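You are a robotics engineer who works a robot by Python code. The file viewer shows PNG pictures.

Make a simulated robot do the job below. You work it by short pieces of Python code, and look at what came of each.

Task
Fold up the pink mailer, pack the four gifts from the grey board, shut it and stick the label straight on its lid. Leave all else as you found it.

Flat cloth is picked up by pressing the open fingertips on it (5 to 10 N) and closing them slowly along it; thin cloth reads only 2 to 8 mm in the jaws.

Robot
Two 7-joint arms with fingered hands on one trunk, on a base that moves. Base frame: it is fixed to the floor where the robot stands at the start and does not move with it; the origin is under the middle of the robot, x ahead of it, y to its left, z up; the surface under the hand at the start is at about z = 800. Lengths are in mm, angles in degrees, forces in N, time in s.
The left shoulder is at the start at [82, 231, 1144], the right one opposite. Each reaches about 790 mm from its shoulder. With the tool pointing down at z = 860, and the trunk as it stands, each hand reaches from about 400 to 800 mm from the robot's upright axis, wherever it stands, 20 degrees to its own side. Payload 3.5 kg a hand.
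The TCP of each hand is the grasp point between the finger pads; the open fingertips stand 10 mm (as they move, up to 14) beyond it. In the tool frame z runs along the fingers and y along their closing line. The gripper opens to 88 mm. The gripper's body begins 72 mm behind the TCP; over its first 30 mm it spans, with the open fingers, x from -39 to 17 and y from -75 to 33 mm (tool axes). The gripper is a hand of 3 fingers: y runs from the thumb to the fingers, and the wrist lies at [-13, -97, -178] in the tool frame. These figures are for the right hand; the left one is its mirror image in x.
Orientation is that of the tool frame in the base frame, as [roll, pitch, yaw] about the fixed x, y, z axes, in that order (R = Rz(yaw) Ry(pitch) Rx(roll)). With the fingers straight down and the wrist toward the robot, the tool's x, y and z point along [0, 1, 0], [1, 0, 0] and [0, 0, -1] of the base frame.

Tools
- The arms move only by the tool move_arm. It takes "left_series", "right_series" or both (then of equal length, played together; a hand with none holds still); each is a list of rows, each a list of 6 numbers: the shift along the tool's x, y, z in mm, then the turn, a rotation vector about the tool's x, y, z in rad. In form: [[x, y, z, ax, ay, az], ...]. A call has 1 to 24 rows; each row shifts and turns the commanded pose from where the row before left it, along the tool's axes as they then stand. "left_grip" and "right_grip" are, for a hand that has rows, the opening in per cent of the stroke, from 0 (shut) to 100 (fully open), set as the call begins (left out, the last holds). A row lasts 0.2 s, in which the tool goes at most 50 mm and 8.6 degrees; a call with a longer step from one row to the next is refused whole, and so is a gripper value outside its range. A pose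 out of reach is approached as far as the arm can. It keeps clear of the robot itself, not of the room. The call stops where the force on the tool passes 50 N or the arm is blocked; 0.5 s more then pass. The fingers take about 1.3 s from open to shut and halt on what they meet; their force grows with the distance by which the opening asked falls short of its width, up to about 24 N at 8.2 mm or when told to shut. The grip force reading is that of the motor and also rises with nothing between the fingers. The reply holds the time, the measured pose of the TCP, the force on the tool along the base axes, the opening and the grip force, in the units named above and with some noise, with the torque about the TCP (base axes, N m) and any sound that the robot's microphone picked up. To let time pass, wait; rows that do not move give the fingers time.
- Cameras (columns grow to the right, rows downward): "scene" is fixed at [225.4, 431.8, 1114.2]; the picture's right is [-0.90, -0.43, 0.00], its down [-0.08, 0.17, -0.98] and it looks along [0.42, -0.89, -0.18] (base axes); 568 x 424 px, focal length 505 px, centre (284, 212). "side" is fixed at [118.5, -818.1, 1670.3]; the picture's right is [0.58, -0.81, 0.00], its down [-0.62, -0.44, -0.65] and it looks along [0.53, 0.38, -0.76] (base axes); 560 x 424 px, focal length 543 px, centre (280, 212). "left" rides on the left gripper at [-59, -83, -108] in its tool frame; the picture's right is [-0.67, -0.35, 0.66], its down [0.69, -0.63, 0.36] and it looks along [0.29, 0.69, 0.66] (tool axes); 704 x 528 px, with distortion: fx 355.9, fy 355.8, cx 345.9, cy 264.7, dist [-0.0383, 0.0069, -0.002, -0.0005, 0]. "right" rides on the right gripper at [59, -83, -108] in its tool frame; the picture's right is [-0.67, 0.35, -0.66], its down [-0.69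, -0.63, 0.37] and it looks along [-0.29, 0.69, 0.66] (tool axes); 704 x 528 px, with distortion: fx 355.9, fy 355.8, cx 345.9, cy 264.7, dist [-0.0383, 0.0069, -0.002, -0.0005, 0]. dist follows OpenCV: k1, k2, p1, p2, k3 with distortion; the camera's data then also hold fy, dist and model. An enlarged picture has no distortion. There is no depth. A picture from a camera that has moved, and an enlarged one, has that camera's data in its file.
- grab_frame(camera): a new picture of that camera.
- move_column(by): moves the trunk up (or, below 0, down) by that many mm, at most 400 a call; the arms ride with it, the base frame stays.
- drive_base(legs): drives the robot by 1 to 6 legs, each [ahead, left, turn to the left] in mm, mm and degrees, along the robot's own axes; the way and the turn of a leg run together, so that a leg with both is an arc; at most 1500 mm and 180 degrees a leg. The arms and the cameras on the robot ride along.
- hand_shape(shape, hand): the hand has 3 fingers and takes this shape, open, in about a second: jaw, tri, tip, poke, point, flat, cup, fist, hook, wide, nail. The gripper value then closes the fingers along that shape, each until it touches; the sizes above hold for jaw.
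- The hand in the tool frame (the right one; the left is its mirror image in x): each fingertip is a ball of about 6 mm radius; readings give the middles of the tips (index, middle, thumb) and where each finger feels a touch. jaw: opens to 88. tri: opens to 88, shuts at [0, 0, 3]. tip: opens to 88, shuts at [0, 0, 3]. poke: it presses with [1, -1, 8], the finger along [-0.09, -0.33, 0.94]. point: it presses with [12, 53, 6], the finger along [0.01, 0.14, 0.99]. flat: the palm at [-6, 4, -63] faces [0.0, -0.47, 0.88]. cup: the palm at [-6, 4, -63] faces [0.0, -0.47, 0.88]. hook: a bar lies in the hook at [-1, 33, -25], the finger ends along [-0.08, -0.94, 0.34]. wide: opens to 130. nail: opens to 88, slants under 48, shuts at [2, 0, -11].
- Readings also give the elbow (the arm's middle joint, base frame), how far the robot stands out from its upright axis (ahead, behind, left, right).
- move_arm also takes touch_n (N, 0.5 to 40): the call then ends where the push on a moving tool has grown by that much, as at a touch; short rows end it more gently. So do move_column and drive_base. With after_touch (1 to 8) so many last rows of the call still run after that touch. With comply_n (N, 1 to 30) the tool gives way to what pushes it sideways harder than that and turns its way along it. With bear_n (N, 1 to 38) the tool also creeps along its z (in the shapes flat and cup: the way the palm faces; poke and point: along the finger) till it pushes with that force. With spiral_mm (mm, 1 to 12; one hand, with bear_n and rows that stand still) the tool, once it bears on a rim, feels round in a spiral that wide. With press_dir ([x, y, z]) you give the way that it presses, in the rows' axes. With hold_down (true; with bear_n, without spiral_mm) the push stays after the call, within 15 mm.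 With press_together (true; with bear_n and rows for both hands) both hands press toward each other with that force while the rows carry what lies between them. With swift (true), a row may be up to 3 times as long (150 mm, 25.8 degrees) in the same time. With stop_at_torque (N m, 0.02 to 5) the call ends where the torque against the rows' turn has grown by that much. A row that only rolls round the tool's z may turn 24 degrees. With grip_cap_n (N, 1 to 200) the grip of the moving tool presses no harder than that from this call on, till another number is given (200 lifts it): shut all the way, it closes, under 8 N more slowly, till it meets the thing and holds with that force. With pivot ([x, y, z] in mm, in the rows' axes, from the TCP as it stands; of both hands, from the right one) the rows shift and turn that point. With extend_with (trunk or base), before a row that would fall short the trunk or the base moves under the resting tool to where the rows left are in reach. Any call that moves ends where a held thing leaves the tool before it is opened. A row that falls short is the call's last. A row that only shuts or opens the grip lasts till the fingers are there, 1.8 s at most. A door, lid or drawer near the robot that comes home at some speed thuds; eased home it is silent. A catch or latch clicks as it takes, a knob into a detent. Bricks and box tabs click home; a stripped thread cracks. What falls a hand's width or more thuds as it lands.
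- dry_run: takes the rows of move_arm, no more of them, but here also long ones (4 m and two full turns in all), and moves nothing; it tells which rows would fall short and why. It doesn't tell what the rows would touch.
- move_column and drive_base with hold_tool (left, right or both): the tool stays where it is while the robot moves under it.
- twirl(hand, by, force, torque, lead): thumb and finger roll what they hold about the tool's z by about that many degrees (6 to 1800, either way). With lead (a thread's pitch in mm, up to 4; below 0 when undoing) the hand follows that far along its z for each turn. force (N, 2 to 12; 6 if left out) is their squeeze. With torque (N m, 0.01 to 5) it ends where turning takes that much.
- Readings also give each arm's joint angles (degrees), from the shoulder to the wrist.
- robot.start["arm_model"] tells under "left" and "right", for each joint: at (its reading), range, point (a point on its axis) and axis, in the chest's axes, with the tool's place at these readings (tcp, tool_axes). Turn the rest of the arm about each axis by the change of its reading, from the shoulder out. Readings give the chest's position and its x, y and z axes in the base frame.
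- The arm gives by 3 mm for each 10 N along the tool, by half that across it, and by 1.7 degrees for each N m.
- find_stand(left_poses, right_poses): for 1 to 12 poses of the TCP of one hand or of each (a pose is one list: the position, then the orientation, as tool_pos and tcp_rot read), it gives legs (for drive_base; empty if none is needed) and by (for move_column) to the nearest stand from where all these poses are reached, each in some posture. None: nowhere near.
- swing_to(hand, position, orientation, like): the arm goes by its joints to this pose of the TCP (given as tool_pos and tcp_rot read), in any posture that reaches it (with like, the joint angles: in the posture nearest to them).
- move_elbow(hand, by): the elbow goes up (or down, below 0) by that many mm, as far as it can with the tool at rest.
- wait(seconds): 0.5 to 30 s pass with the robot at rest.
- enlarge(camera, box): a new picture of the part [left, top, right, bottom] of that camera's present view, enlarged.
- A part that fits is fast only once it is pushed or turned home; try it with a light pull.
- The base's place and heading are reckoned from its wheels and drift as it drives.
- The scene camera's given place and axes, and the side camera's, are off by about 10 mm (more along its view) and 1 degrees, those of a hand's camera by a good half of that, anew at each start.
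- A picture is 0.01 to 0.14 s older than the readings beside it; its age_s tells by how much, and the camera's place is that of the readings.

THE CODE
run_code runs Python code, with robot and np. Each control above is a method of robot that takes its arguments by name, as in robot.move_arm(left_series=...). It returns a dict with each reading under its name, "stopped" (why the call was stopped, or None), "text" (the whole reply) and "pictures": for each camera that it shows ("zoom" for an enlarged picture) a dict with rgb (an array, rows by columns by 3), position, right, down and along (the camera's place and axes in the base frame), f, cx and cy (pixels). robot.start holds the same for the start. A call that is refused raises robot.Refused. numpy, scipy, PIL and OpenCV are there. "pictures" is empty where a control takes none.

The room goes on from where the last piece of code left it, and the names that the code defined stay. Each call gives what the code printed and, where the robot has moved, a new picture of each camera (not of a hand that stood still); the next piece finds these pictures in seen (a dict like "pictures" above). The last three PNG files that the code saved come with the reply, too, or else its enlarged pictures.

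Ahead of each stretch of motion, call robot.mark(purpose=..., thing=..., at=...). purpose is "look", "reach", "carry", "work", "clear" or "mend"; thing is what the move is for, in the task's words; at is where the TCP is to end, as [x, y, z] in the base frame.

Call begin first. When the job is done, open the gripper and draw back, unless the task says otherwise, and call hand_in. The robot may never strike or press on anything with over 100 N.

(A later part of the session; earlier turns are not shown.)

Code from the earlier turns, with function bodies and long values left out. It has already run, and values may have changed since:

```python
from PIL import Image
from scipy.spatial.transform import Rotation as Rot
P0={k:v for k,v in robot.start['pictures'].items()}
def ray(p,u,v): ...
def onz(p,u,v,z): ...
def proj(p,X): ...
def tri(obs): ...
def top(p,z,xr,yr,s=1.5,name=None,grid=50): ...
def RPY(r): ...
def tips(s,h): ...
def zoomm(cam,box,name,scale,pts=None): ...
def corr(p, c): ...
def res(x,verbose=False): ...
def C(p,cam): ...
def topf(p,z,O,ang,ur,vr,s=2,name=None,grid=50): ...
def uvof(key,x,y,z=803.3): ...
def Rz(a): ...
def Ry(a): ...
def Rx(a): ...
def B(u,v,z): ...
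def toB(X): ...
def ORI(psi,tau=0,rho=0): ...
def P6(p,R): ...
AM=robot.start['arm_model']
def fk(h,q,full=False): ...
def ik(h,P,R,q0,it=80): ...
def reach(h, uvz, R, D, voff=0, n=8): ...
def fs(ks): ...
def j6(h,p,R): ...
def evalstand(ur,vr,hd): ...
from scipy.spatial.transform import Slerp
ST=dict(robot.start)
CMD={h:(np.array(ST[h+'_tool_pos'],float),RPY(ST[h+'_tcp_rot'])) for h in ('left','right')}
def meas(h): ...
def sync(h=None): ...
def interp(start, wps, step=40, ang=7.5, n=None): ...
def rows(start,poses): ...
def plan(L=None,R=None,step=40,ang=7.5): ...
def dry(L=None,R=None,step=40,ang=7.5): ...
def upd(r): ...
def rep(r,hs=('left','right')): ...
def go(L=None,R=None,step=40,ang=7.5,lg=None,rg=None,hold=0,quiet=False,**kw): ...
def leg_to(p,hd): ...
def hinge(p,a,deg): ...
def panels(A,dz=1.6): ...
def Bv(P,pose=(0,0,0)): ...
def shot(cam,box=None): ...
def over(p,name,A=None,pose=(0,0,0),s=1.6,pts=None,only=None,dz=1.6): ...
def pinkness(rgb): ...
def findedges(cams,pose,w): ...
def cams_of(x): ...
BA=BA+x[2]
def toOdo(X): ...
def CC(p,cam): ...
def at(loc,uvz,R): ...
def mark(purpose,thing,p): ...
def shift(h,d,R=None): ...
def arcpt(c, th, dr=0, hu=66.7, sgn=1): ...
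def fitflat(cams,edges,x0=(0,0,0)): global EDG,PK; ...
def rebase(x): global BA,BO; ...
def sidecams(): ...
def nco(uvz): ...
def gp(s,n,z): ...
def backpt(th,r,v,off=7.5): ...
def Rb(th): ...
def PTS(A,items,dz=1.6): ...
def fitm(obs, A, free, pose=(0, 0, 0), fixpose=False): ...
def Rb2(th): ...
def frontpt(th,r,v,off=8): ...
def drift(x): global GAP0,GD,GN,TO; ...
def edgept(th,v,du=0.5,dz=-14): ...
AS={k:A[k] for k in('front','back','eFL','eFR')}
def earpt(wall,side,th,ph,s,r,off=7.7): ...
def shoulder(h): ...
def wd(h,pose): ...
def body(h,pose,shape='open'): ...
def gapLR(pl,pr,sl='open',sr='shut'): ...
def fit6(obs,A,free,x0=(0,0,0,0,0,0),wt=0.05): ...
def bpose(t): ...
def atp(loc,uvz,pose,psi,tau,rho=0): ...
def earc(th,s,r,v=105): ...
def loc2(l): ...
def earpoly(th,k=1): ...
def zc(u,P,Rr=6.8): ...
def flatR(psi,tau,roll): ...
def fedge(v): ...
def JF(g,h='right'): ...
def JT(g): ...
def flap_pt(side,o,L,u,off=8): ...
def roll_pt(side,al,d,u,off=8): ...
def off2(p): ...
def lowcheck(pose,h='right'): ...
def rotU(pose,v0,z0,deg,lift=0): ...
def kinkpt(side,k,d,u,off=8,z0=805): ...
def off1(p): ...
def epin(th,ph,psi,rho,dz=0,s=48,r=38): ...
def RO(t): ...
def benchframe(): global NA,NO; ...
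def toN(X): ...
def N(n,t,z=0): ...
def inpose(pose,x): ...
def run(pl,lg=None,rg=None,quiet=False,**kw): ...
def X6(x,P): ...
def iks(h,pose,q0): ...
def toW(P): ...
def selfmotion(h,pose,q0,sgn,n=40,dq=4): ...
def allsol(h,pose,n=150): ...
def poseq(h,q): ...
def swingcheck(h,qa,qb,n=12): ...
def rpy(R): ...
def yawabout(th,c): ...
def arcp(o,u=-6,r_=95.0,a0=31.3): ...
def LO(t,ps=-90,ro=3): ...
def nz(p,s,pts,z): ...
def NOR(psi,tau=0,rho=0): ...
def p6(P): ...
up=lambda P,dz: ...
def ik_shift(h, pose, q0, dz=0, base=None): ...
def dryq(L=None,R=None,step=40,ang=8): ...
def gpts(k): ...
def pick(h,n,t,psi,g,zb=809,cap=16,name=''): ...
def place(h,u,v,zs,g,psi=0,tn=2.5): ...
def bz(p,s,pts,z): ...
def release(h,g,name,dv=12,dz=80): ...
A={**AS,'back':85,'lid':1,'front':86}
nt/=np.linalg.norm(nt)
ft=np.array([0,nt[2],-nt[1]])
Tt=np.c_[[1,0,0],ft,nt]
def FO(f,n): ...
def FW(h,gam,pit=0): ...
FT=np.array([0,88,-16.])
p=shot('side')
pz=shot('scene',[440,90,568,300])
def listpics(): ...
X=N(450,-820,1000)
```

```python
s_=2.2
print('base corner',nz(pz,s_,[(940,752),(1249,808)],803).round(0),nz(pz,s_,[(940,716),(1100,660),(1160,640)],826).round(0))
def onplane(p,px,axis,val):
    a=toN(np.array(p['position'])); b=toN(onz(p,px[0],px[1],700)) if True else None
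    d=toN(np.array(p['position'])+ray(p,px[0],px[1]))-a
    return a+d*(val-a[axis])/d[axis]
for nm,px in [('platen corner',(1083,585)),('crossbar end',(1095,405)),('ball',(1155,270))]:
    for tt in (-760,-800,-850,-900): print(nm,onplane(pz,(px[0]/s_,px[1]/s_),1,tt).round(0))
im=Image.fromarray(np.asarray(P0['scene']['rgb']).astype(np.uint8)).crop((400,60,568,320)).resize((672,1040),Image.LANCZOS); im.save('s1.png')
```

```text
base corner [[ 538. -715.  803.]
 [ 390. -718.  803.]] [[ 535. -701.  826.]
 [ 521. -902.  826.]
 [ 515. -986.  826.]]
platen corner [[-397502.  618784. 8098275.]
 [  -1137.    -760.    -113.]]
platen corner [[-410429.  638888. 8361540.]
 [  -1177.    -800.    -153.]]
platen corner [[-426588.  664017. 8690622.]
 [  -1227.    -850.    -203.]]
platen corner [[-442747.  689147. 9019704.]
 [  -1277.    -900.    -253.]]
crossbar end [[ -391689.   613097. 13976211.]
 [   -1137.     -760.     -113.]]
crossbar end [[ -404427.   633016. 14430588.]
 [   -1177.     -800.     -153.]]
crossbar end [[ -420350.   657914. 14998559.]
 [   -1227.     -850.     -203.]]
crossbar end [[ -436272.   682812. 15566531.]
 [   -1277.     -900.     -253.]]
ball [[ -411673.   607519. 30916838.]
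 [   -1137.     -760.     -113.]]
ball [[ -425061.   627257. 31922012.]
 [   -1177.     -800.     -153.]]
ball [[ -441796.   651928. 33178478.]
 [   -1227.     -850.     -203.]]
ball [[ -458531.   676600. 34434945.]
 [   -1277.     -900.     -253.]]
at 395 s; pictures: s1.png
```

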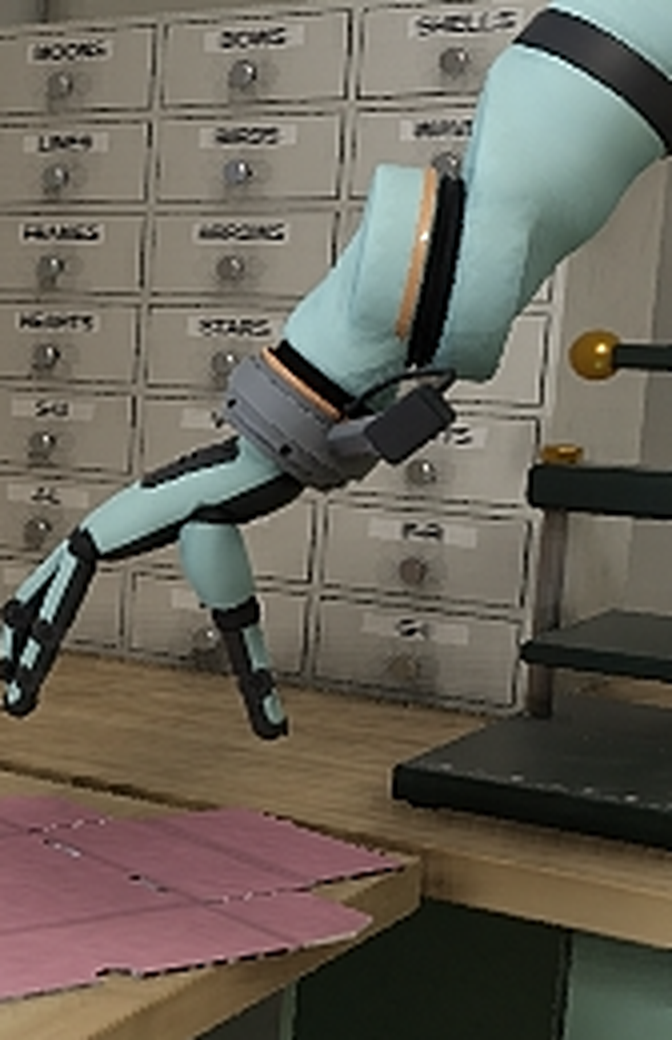

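```python
PIT=6
PL0=at(FT,(45,212,958),FW('left',30,PIT)); PR0=at(FT,(45,-205,958),FW('right',30,PIT))
print(toB(PL0[0]),toB(PR0[0]))
def mid(a,b,f,uvz):
    return (B(*uvz),Slerp([0,1],Rot.from_matrix([a[1],b[1]]))(f).as_matrix())
WL=[mid(CMD['left'],PL0,0.3,(-14,100,942)),PL0]; WR=[PR0]
r=dry(L=WL,R=WR,ang=8)
pl=plan(WL,WR,40,8); print(len(pl['left']))
for h in pl:
    q=np.array(ST[h+'_joint angles'])
    for P in pl[h][::2]+[pl[h][-1]]:
        q,e=iks(h,P,q); a_,ra=body(h,P,'open'); b_=toB(a_)
        print(h,q.round(0),round(e,1),'maxu',(b_[:,0]+ra).max().round(0),'minz',(b_[:,2]-ra).min().round(0),'elbowN',toN(toW(fk(h,q,True)[2][3])).round(0))
```

```text
[-43.  198.9 967.2] [ -43.  -191.9  967.2]
every row is in reach
left fingertips at the last pose, as now bent (base frame): [[572.0, -399.0, 967.0], [571.0, -398.0, 952.0], [514.0, -352.0, 970.0]]
right fingertips at the last pose, as now bent (base frame): [[335.0, -696.0, 971.0], [333.0, -696.0, 957.0], [295.0, -670.0, 971.0]]
13
left [104.  54. -98. 102.  77. -63. 105.] 0.1 maxu 53.0 minz 908.0 elbowN [ 493.   18. 1194.]
left [ 99.  65. -94. 106.  76. -48. 100.] 0.0 maxu 45.0 minz 924.0 elbowN [ 477.   78. 1187.]
left [ 93.  74. -91. 108.  80. -32.  90.] 0.2 maxu 38.0 minz 933.0 elbowN [ 457.  122. 1178.]
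left [ 86.  79. -89. 106. 102. -16.  63.] 0.2 maxu 32.0 minz 938.0 elbowN [ 438.  152. 1166.]
left [ 58.  79. -59. 103. 135. -20.  31.] 0.1 maxu 26.0 minz 943.0 elbowN [ 412.  184. 1102.]
left [ 39.  73. -38.  98. 155. -29.  17.] 0.1 maxu 19.0 minz 949.0 elbowN [ 386.  195. 1045.]
left [ 27.  63. -22.  94. 162. -40.  16.] 0.2 maxu 13.0 minz 914.0 elbowN [360. 190. 987.]
left [ 27.  63. -22.  94. 162. -40.  16.] 0.2 maxu 13.0 minz 914.0 elbowN [360. 190. 987.]
right [ 91.  93. -99. 115. -15.   7. 103.] 0.2 maxu -18.0 minz 926.0 elbowN [  98. -776. 1196.]
right [ 83.  91. -91. 111.  -6.  13. 105.] 0.1 maxu -11.0 minz 927.0 elbowN [ 106. -778. 1180.]
right [ 78.  88. -86. 107.   2.  19. 108.] 0.1 maxu -4.0 minz 931.0 elbowN [ 116. -779. 1164.]
right [ 73.  85. -82. 105.  11.  22. 111.] 0.1 maxu 2.0 minz 937.0 elbowN [ 124. -779. 1147.]
right [ 68.  82. -79. 103.  20.  25. 114.] 0.1 maxu 7.0 minz 945.0 elbowN [ 131. -778. 1128.]
right [ 64.  78. -75. 102.  29.  27. 116.] 0.2 maxu 10.0 minz 936.0 elbowN [ 136. -776. 1106.]
right [ 58.  75. -71. 102.  39.  27. 118.] 0.3 maxu 13.0 minz 914.0 elbowN [ 140. -773. 1082.]
right [ 58.  75. -71. 102.  39.  27. 118.] 0.3 maxu 13.0 minz 914.0 elbowN [ 140. -773. 1082.]
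at 395 s; pictures: scene, side
```

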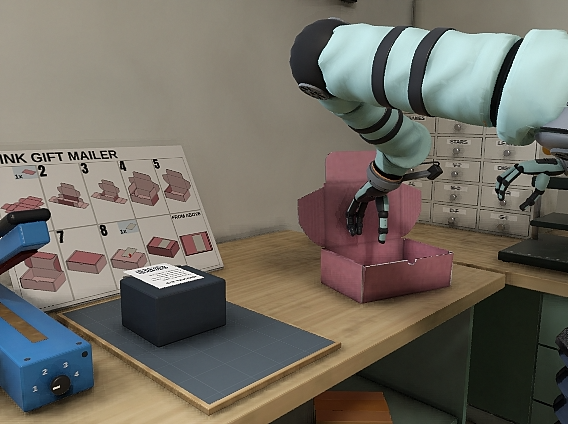

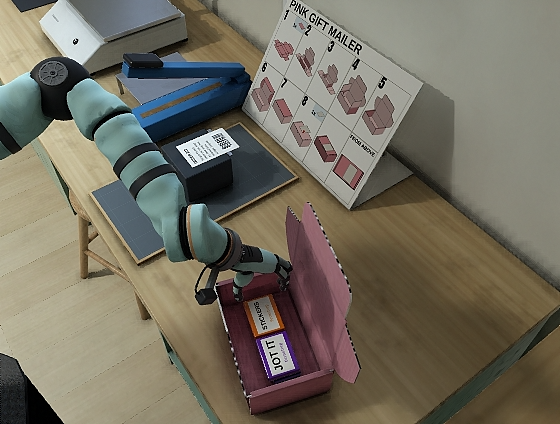

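```python
def both(uvz,g=30,pit=PIT): return at(FT,uvz,FW('left',g,pit)),at(FT,(uvz[0],-uvz[1],uvz[2]),FW('right',g,pit))
seq=[both(x) for x in [(122,160,958),(90,148,958),(65,120,958),(52,97,958),(15,97,940),(-20,97,893)]]
a={'left_series':rows(CMD['left'],plan(WL,WR,40,8)['left']+[s[0] for s in seq]),'right_series':rows(CMD['right'],plan(WL,WR,40,8)['right']+[s[1] for s in seq])}
print(robot.dry_run(**a)['text'])
qa=np.array(ST['left_joint angles']); qb,e=iks('left',PL0,np.array([82,76,-109,90,45,57,101.])); print(qb.round(0),e)
o=swingcheck('left',qa,qb,10)
for x in o: print('maxu',(x[:,0]+x[:,3]).max().round(0),'minz',(x[:,2]-x[:,3]).min().round(0),'tips',x[6,:3].round(0),x[8,:3].round(0))
```

```text
every row is in reach
left fingertips at the last pose, as now bent (base frame): [[451.0, -452.0, 903.0], [450.0, -451.0, 888.0], [393.0, -404.0, 906.0]]
right fingertips at the last pose, as now bent (base frame): [[348.0, -571.0, 906.0], [346.0, -571.0, 892.0], [307.0, -544.0, 906.0]]
[  86.   81. -112.   95.   43.   54.  108.] 0.1033901876579975
maxu 55.0 minz 901.0 tips [ 47.  51. 909.] [-51.  51. 909.]
maxu 60.0 minz 889.0 tips [ 52.  54. 897.] [-46.  51. 899.]
maxu 65.0 minz 882.0 tips [ 57.  59. 890.] [-41.  54. 894.]
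maxu 67.0 minz 880.0 tips [ 59.  65. 888.] [-38.  60. 894.]
maxu 68.0 minz 881.0 tips [ 60.  75. 889.] [-37.  69. 897.]
maxu 67.0 minz 887.0 tips [ 59.  87. 895.] [-39.  82. 904.]
maxu 62.0 minz 896.0 tips [ 54. 102. 904.] [-43.  98. 914.]
maxu 55.0 minz 908.0 tips [ 47. 121. 916.] [-51. 118. 926.]
maxu 44.0 minz 921.0 tips [ 36. 143. 929.] [-62. 142. 940.]
maxu 30.0 minz 923.0 tips [ 22. 167. 945.] [-76. 169. 956.]
maxu 13.0 minz 914.0 tips [  5. 195. 962.] [-93. 199. 972.]
at 395 s; pictures: scene, side
```

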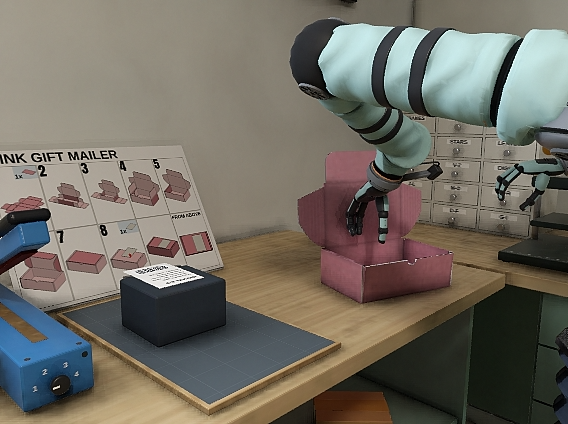

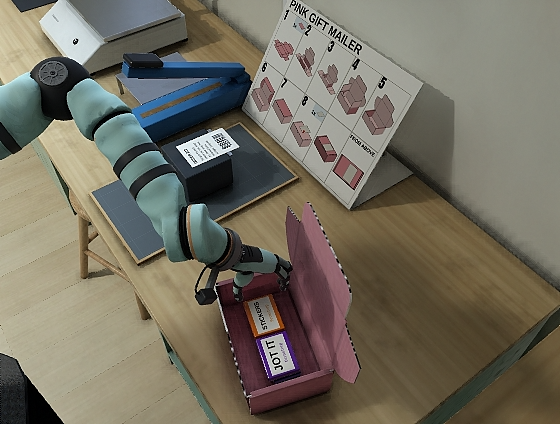

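```python
mark('reach','lid wings of the pink mailer',PL0[0])
r=go(L=WL,R=WR,ang=8,lg=100,rg=100,quiet=True)
if not r['stopped']:
    import inspect as _i
    try: r=robot.hand_shape(shape='flat',hand='both'); upd(r)
    except Exception as e:
        print('both refused',e)
        r=robot.hand_shape(shape='flat',hand='left'); upd(r); r=robot.hand_shape(shape='flat',hand='right'); upd(r)
rep(r)
for h in ('left','right'):
    p_,R_=meas(h); print(h,((tips(ST,h)-p_)@R_).round(1).tolist())
pL=shot('left'); pR=shot('right'); pS=shot('side',[170,150,430,424])
over(pL,'s1.png',A,s=1.5,only=['lid','tuck','w','back','front','o']); over(pR,'s2.png',A,s=1.5,only=['lid','tuck','w','back','front','o']); over(pS,'s3.png',None,s=2)
```

```text
both refused no such shape or hand
t 401.3 stopped: None
left B [-43.2 196.6 967.6] cmdErr [-0.2 -2.3  0.4] 0.2 F [-0.  -0.1 -0.5] w 0.0 ff 0.0 q [26, 62, -19, 94, 158, -41, 20]
   tips [[36.0, 211.0, 969.0], [44.6, 210.5, 948.6], [8.7, 234.9, 996.4]] elbow [-415.  453.  981.]
right B [ -42.6 -190.4  967.1] cmdErr [ 0.4  1.5 -0.1] 0.3 F [ 0.5 -0.1  0.4] w 0.0 ff 0.2 q [59, 75, -72, 103, 40, 27, 118]
   tips [[37.3, -205.3, 969.7], [42.3, -199.8, 949.0], [7.2, -227.6, 1004.8]] elbow [-346. -530. 1084.]
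  >> stops so far: 1, the hardest at 56 N
left [[-9.8, 78.1, -17.2], [9.6, 88.8, -17.1], [-34.2, 47.2, -40.0]]
right [[10.8, 78.6, -17.8], [-9.3, 85.9, -12.6], [42.6, 44.3, -38.9]]
at 401 s; pictures: scene, right, left, side, s1.png, s2.png, s3.png
```

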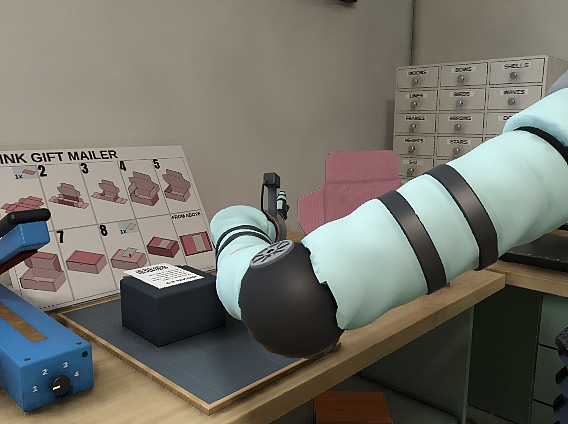

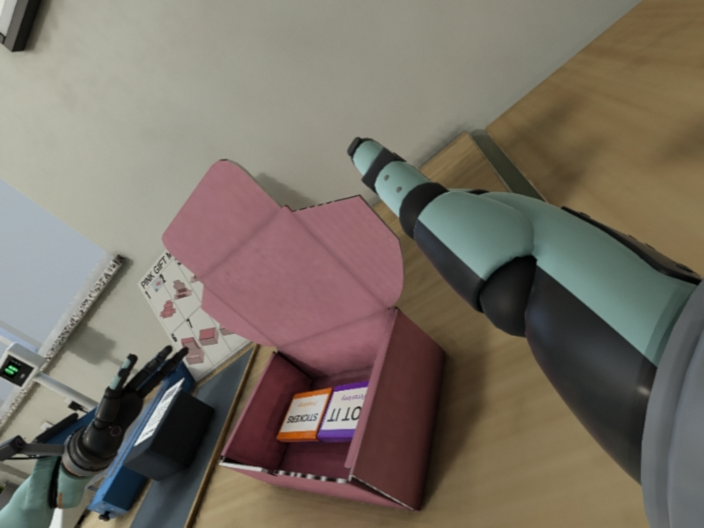

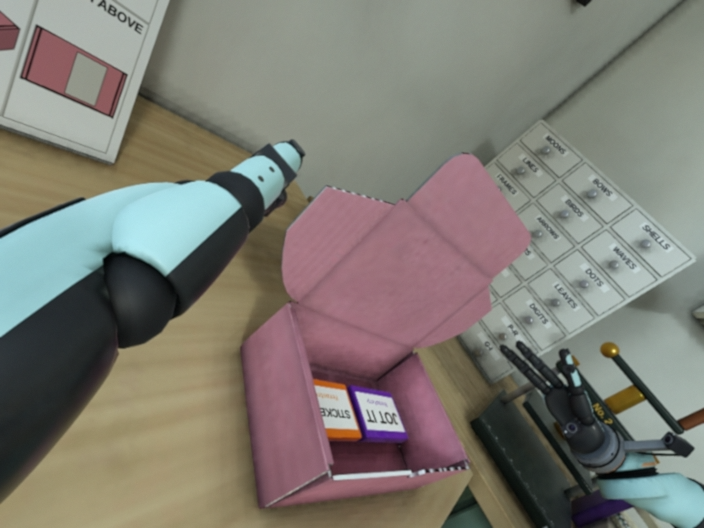

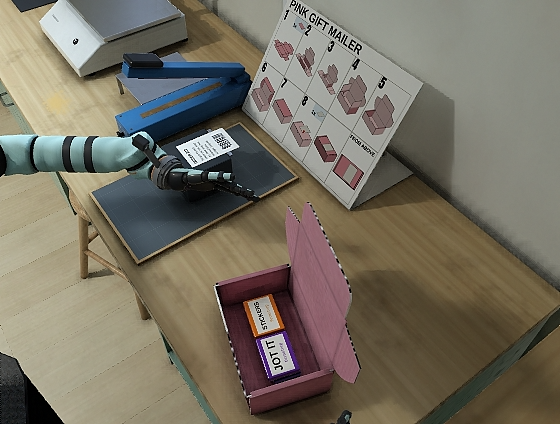

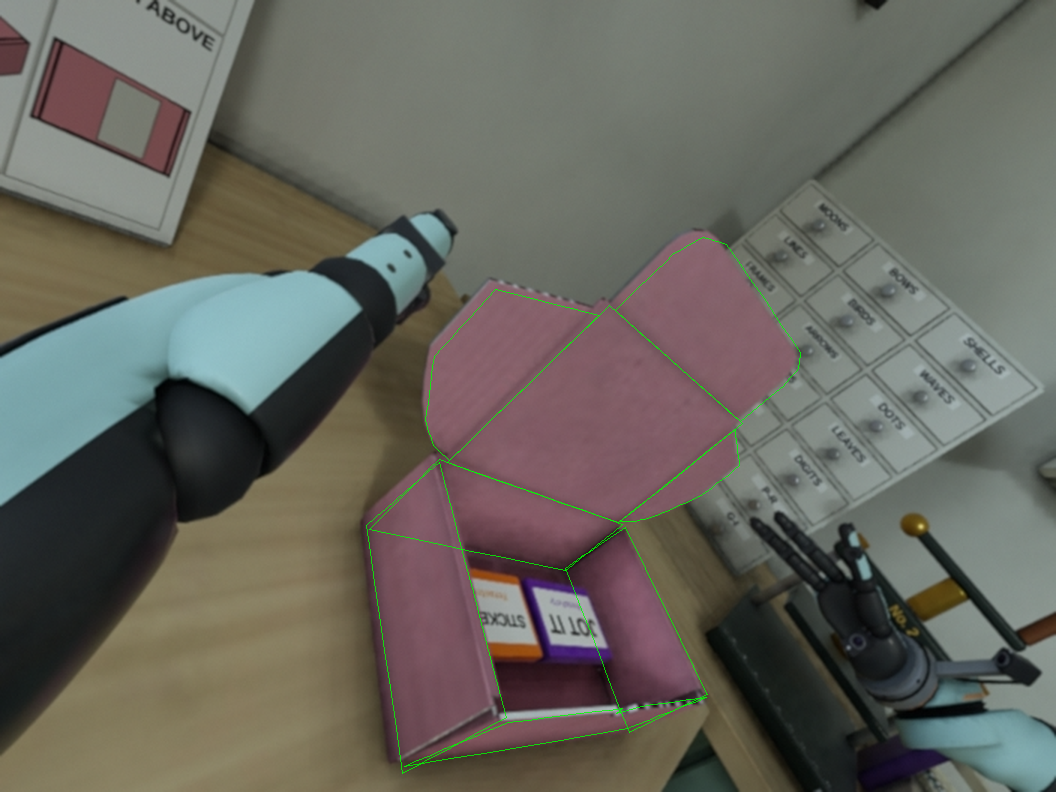

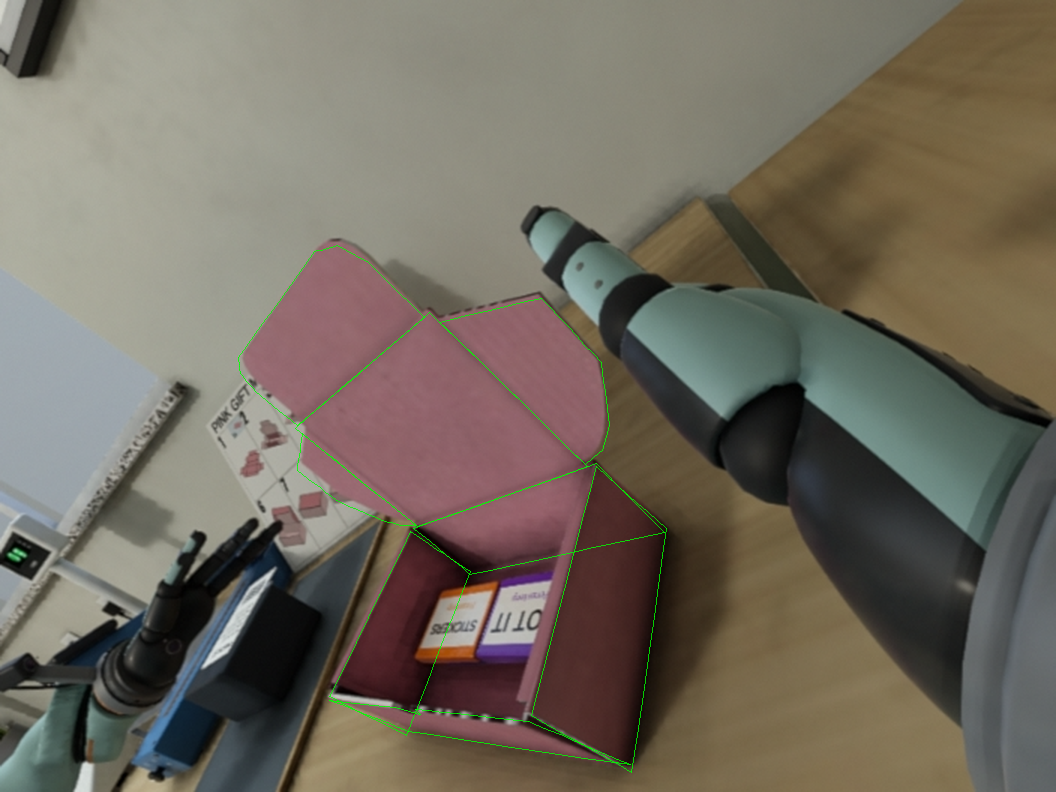

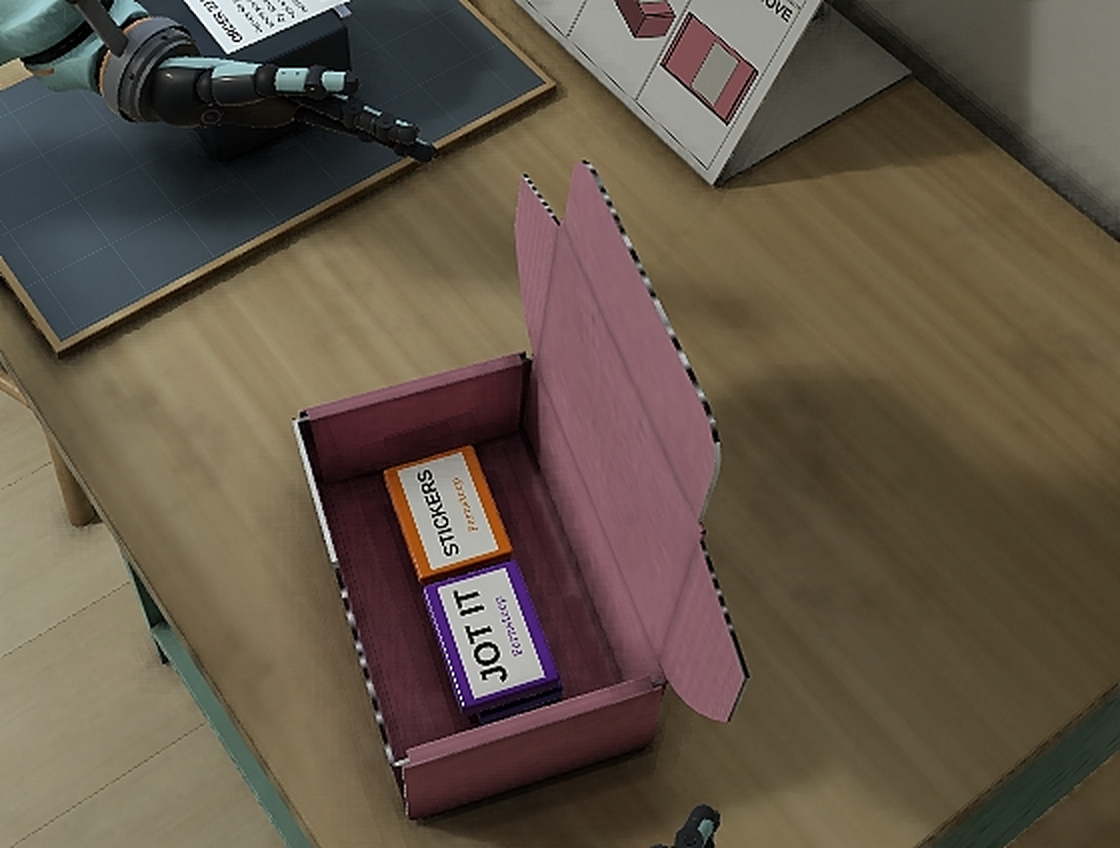

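```python
zL=shot('left',[225,140,560,528]); zR=shot('right',[140,140,470,528])
over(zL,'s1.png',None,s=2); over(zR,'s2.png',None,s=2)
print(np.asarray(zL['rgb']).shape)
ball=tri([(pL,915/1.5,524/1.5),(CC(P0['scene'],'scene'),548,148)]) if False else None
```

```text
(525, 704, 3)
at 401 s; pictures: s1.png, s2.png
```

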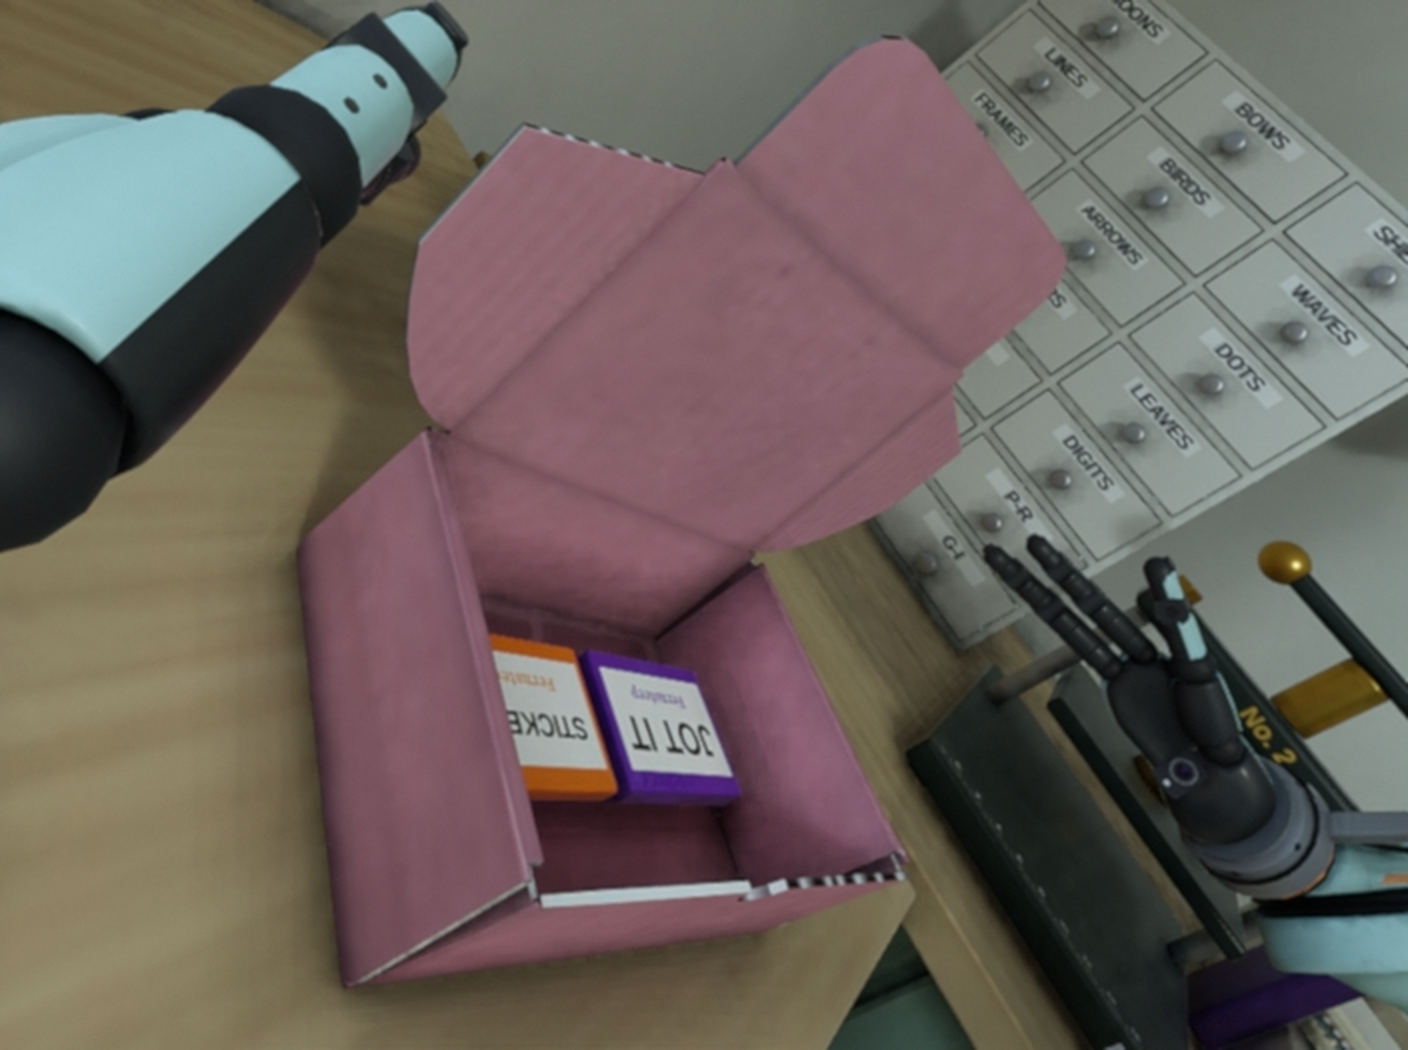

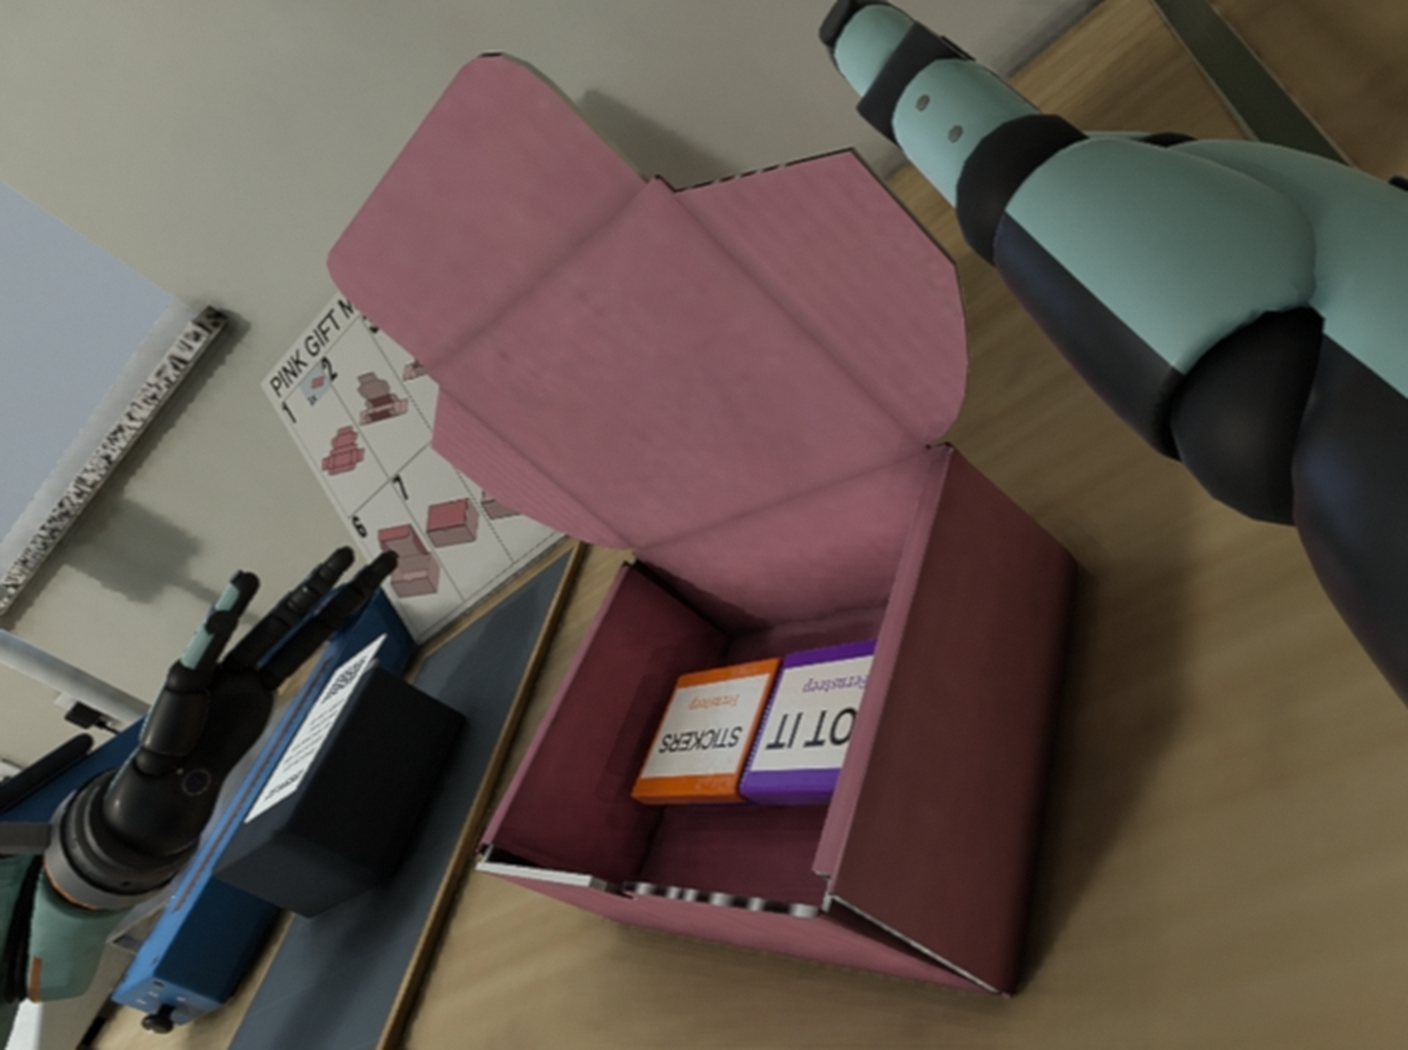

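```python
obs=[(zL,2,[(('wL',236.7,157),(529,129)),(('wL',192.6,157),(421,244)),(('lid',265,98),(724,163)),(('wR',236.7,-157),(961,449)),(('lid',265,-98),(961,372)),(('lid',137,98),(447,432)),(('lid',137,-98),(755,551))]),
     (zR,2,[(('wR',236.7,-157),(850,153)),(('wR',192.6,-157),(953,267)),(('lid',265,-98),(656,180)),(('wL',236.7,157),(432,446)),(('lid',265,98),(432,367)),(('lid',137,-98),(930,447)),(('lid',137,98),(634,549))])]
x,A2=fit6(obs,A,['lid','wL','wR'],wt=0.3)
for nm,a,b in [('wLtop',(529,129),(432,446)),('wRtop',(961,449),(850,153)),('lidL',(724,163),(432,367)),('lidR',(961,372),(656,180)),('hL',(447,432),(634,549)),('hR',(755,551),(930,447)),('wallLb',(428,431),(624,565)),('wallRb',(763,567),(950,446)),('wallLf',(523,880),(482,846)),('wallRf',(905,853),(838,895))]:
    X,e=tri([(zL,a[0]/2,a[1]/2),(zR,b[0]/2,b[1]/2)]); print(nm,toB(X).round(1),np.round(e,1))
print('R tips in L',(proj(zL,tips(ST,'right'))*2).round(0).tolist(),'L tips in R',(proj(zR,tips(ST,'left'))*2).round(0).tolist())
X,e=tri([(zL,1284/2,563/2),(CC(P0['scene'],'scene'),548,148)]); print('ball',toN(X).round(0),e)
print('lever',nz(pL,1.5,[(1015,645),(1050,628)],X[2]).round(0))
```

```text
pose [2.57, 2.62, -1.54, -0.12, -0.36, 0.29] {'lid': -1.1, 'wL': 1.5, 'wR': -1.4} res [1.2, 0.4, 3.3, 1.2, 2.4, 1.1, 0.6, 1.1, 1.1, 1.4, 1.5, 2.7, 1.5, 1.9]
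wLtop [ 86.2 156.1 971.8] [0.7 0.7]
wRtop [  80.6 -154.9  971.8] [0.7 0.7]
lidL [ 88.9  94.9 999.6] [1.7 1.7]
lidR [ 83.5 -94.5 999.5] [0.8 0.8]
hL [ 75.5 100.6 873. ] [0.9 0.9]
hR [ 71.1 -98.2 873.3] [0.6 0.6]
wallLb [ 71.3 109.9 871.6] [1. 1.]
wallRb [  67.6 -107.4  871.2] [2.6 2.6]
wallLf [-61.2 113.5 870.2] [1.4 1.4]
wallRf [ -65.5 -105.2  870.5] [1.1 1.1]
R tips in L [[1043.0, 545.0], [998.0, 557.0], [1160.0, 569.0]] L tips in R [[341.0, 558.0], [387.0, 564.0], [243.0, 585.0]]
ball [ 508. -900. 1058.] [2.490070301560965, 2.4900703015617873]
lever [[  296. -1066.  1058.]
 [  500.  -379.  1058.]]
at 401 s; pictures: none, as the robot has not moved
```

```python
rebase(x[:3]); AS.update({'back':85,'lid':-1.1,'front':86,'wL':0,'wR':0,'tuck':0})
TIPL={h:((tips(ST,h)-meas(h)[0])@meas(h)[1]) for h in ('left','right')}
GAM=30
def lidframe(beta,Hu):
    b=np.radians(beta); es=np.array([-np.cos(b),0,np.sin(b)]); en=np.array([-np.sin(b),0,-np.cos(b)]); return np.array([Hu,0,870.3]),es,en
def wingpose(h,al,beta=96,Hu=72.7,d=25,sM=80,pit=PIT,lead=0):
    sg=1 if h=='left' else -1; Rw=FW(h,GAM,pit); Rb=Rz(-BA)@Rw
    H,es,en=lidframe(beta,Hu); ev=np.array([0,sg,0.]); a=np.radians(al)
    ew=ev*np.cos(a)+en*np.sin(a); eo=ev*np.sin(a)-en*np.cos(a); C=H+ev*98
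    I,M=TIPL[h][0],TIPL[h][1]; nmax=max(I@nt,M@nt)
    if al<=90-GAM:
        Q=np.array([M[0],0,0])+ft*(M@ft-d)+nt*(nmax+6.5)
        p=C+es*sM+ew*59+eo*1.6-Rb@Q
    else:
        # fingertip on the face: keep the most forward tip on it
        R96=Rz(-BA)@FW(h,GAM,PIT); H9,es9,en9=lidframe(96,Hu); eo9=ev*np.sin(a)-en9*np.cos(a)
        extra=max(0,(R96@(M-I))@eo9)
        wM=59-d-6*np.radians(al-(90-GAM))
        p=C+es*sM+ew*wM+eo*(7.6+extra)-Rb@M
    return (B(*(p+en*lead)),Rw)
for h in ('left','right'):
    for al in (0,20,40,59.9,60.1,75,90,103):
        P=wingpose(h,al); print(h,al,toB(P[0]+TIPL[h][:2]@P[1].T).round(1).tolist())
PRE={h:wingpose(h,0,lead=-12) for h in ('left','right')}
def sh_(P,du=0,dv=0,dz=0): return (P[0]+Rz(BA)@[du,dv,dz],P[1])
WL=[sh_(PRE['left'],-18,24),PRE['left']]; WR=[sh_(PRE['right'],-18,-24),PRE['right']]
r=dry(L=WL,R=WR,step=18)
```

```text
left 0 [[101.3, 154.9, 967.2], [109.9, 154.4, 946.8]]
left 20 [[81.1, 151.9, 969.4], [89.7, 151.4, 949.0]]
left 40 [[63.2, 142.1, 971.2], [71.8, 141.6, 950.8]]
left 59.9 [[49.7, 126.8, 972.7], [58.3, 126.4, 952.3]]
left 60.1 [[49.4, 126.3, 972.7], [58.0, 125.8, 952.3]]
left 75 [[43.9, 116.4, 973.3], [52.5, 116.0, 952.9]]
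left 90 [[41.8, 106.1, 973.5], [50.4, 105.6, 953.1]]
left 103 [[42.2, 99.2, 973.5], [50.8, 98.8, 953.0]]
right 0 [[102.4, -155.6, 967.8], [107.4, -150.1, 947.1]]
right 20 [[82.3, -152.6, 969.9], [87.3, -147.1, 949.2]]
right 40 [[64.3, -142.8, 971.8], [69.3, -137.4, 951.1]]
right 59.9 [[50.9, -127.5, 973.2], [55.9, -122.1, 952.5]]
right 60.1 [[50.5, -127.0, 973.3], [55.5, -121.5, 952.5]]
right 75 [[46.9, -119.2, 973.7], [51.9, -113.7, 952.9]]
right 90 [[45.4, -111.0, 973.8], [50.4, -105.6, 953.1]]
right 103 [[45.8, -104.2, 973.8], [50.8, -98.8, 953.0]]
every row is in reach
left fingertips at the last pose, as now bent (base frame): [[648.0, -506.0, 964.0], [655.0, -512.0, 945.0], [642.0, -471.0, 992.0]]
right fingertips at the last pose, as now bent (base frame): [[459.0, -751.0, 968.0], [466.0, -750.0, 948.0], [421.0, -749.0, 1003.0]]
at 401 s; pictures: scene, side
```

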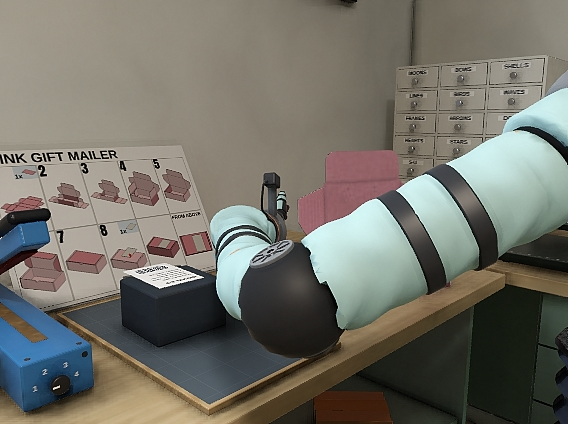

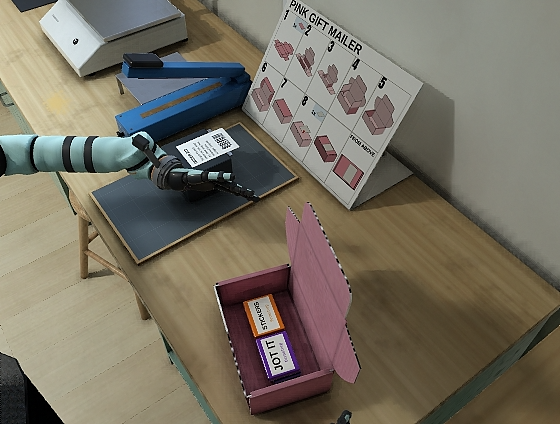

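```python
SM=77
PRE={h:wingpose(h,0,lead=-12,sM=SM) for h in ('left','right')}
WL=[sh_(PRE['left'],-18,24),PRE['left']]; WR=[sh_(PRE['right'],-18,-24),PRE['right']]
mark('reach','lid wings of the pink mailer',PRE['left'][0])
r=go(L=WL,R=WR,step=18)
for h in ('left','right'):
    p_,R_=meas(h); print(h,((tips(ST,h)-p_)@R_).round(1).tolist())
pS=shot('side',[200,150,420,424]); over(pS,'s3.png',None,s=2)
```

```text
t 403.2 stopped: None
left B [ 32.3 138.8 961.5] cmdErr [-1.4 -1.4  0. ] 0.4 F [ 1.   0.3 -0.3] w 0.0 ff 0.1 q [42, 44, -19, 76, 140, -50, 32]
   tips [[111.9, 154.6, 962.7], [120.0, 152.9, 942.1], [84.3, 177.4, 990.0]] elbow [-348.  365.  948.]
right B [  34.3 -139.8  961.7] cmdErr [0.1 0.5 0.6] 0.2 F [-0.  -0.9  0. ] w 0.0 ff 0.1 q [68, 60, -75, 86, 39, 24, 122]
   tips [[113.1, -154.4, 962.1], [121.6, -152.3, 942.9], [86.7, -178.5, 991.1]] elbow [-272. -483. 1066.]
  >> left joints allow a turn about the tool's z of: [60.0, -100.0]
  >> right joints allow a turn about the tool's z of: [40.0, -80.0]
  >> stops so far: 1, the hardest at 56 N
left [[-10.0, 78.4, -18.4], [9.6, 88.8, -17.1], [-34.2, 47.2, -40.0]]
right [[8.7, 77.8, -17.3], [-9.4, 88.3, -15.5], [34.7, 47.6, -40.4]]
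at 403 s; pictures: scene, right, left, side, s3.png
```

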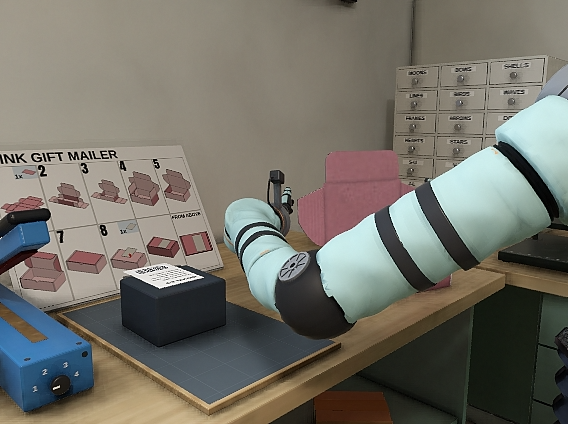

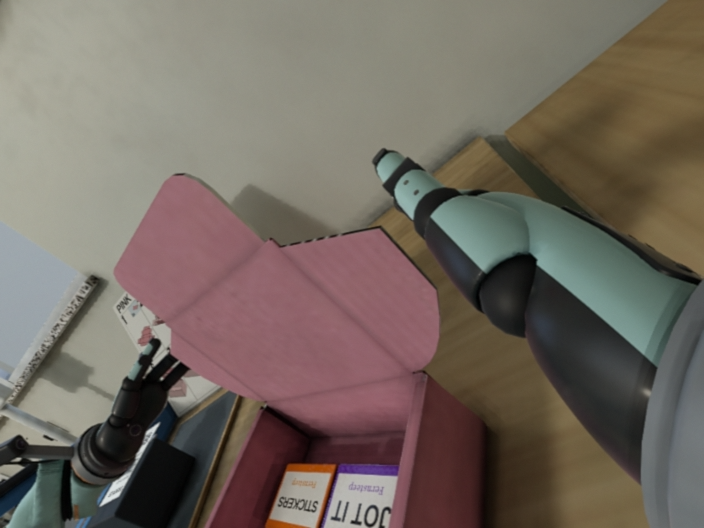

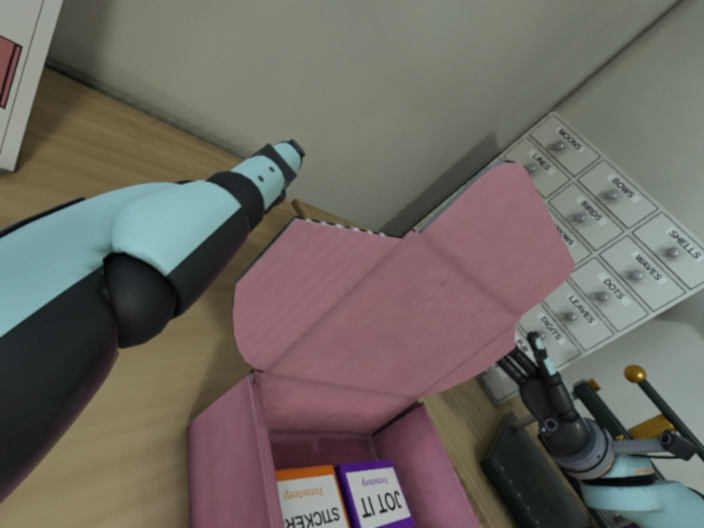

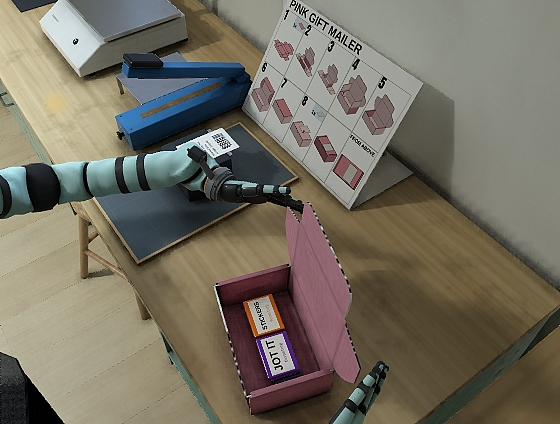

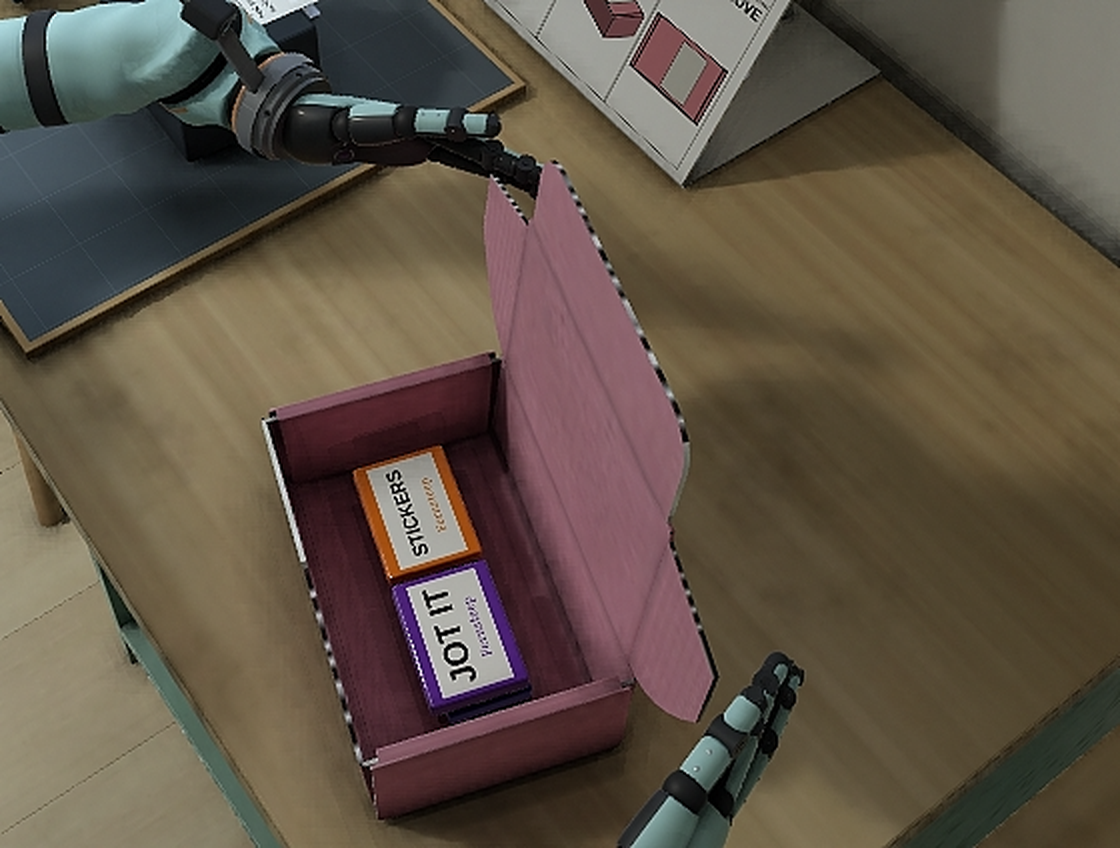

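```python
TIPL={h:((tips(ST,h)-meas(h)[0])@meas(h)[1]) for h in ('left','right')}
sq=[(0,-6),(0,-1),(1,3),(4,6),(10,7),(17,7),(24,7),(31,7),(38,7),(45,7)]
pl={h:[wingpose(h,a,lead=l,sM=SM) for a,l in sq] for h in ('left','right')}
mark('work','lid wings of the pink mailer',pl['left'][-1][0])
r=run(pl)
pS=shot('side',[200,150,420,424]); over(pS,'s3.png',{**AS,'wL':45,'wR':45,'lid':3},s=2,only=['lid','w','o'])
```

```text
t 405.7 stopped: None
left B [-29.  121.6 967.6] cmdErr [-1.3 -1.4 -0.3] 0.4 F [ 0.5  2.9 -0.1] w 80.8 ff 0.2 q [32, 49, -19, 95, 134, -39, 36]
   tips [[55.2, 143.0, 968.4], [59.9, 135.9, 948.9], [22.8, 160.3, 996.2]] elbow [-396.  396.  940.]
right B [ -26.8 -123.7  969.8] cmdErr [0.7 0.6 2.1] 0.2 F [-0.5 -1.2  0.9] w 0.0 ff 0.1 q [54, 63, -58, 104, 48, 8, 113]
   tips [[56.1, -143.0, 971.3], [62.2, -138.6, 950.7], [25.4, -162.3, 997.3]] elbow [-313. -510. 1027.]
  >> left_touch: [-, [9.3, 57.9, -36.7], -]
  >> right_touch: [[7.1, 58.9, -34.8], [-9.1, 61.3, -34.8], -]
  >> left joints allow a turn about the tool's z of: [90.0, -110.0]
  >> right joints allow a turn about the tool's z of: [50.0, -130.0]
  >> stops so far: 1, the hardest at 56 N
at 406 s; pictures: scene, right, left, side, s3.png
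```

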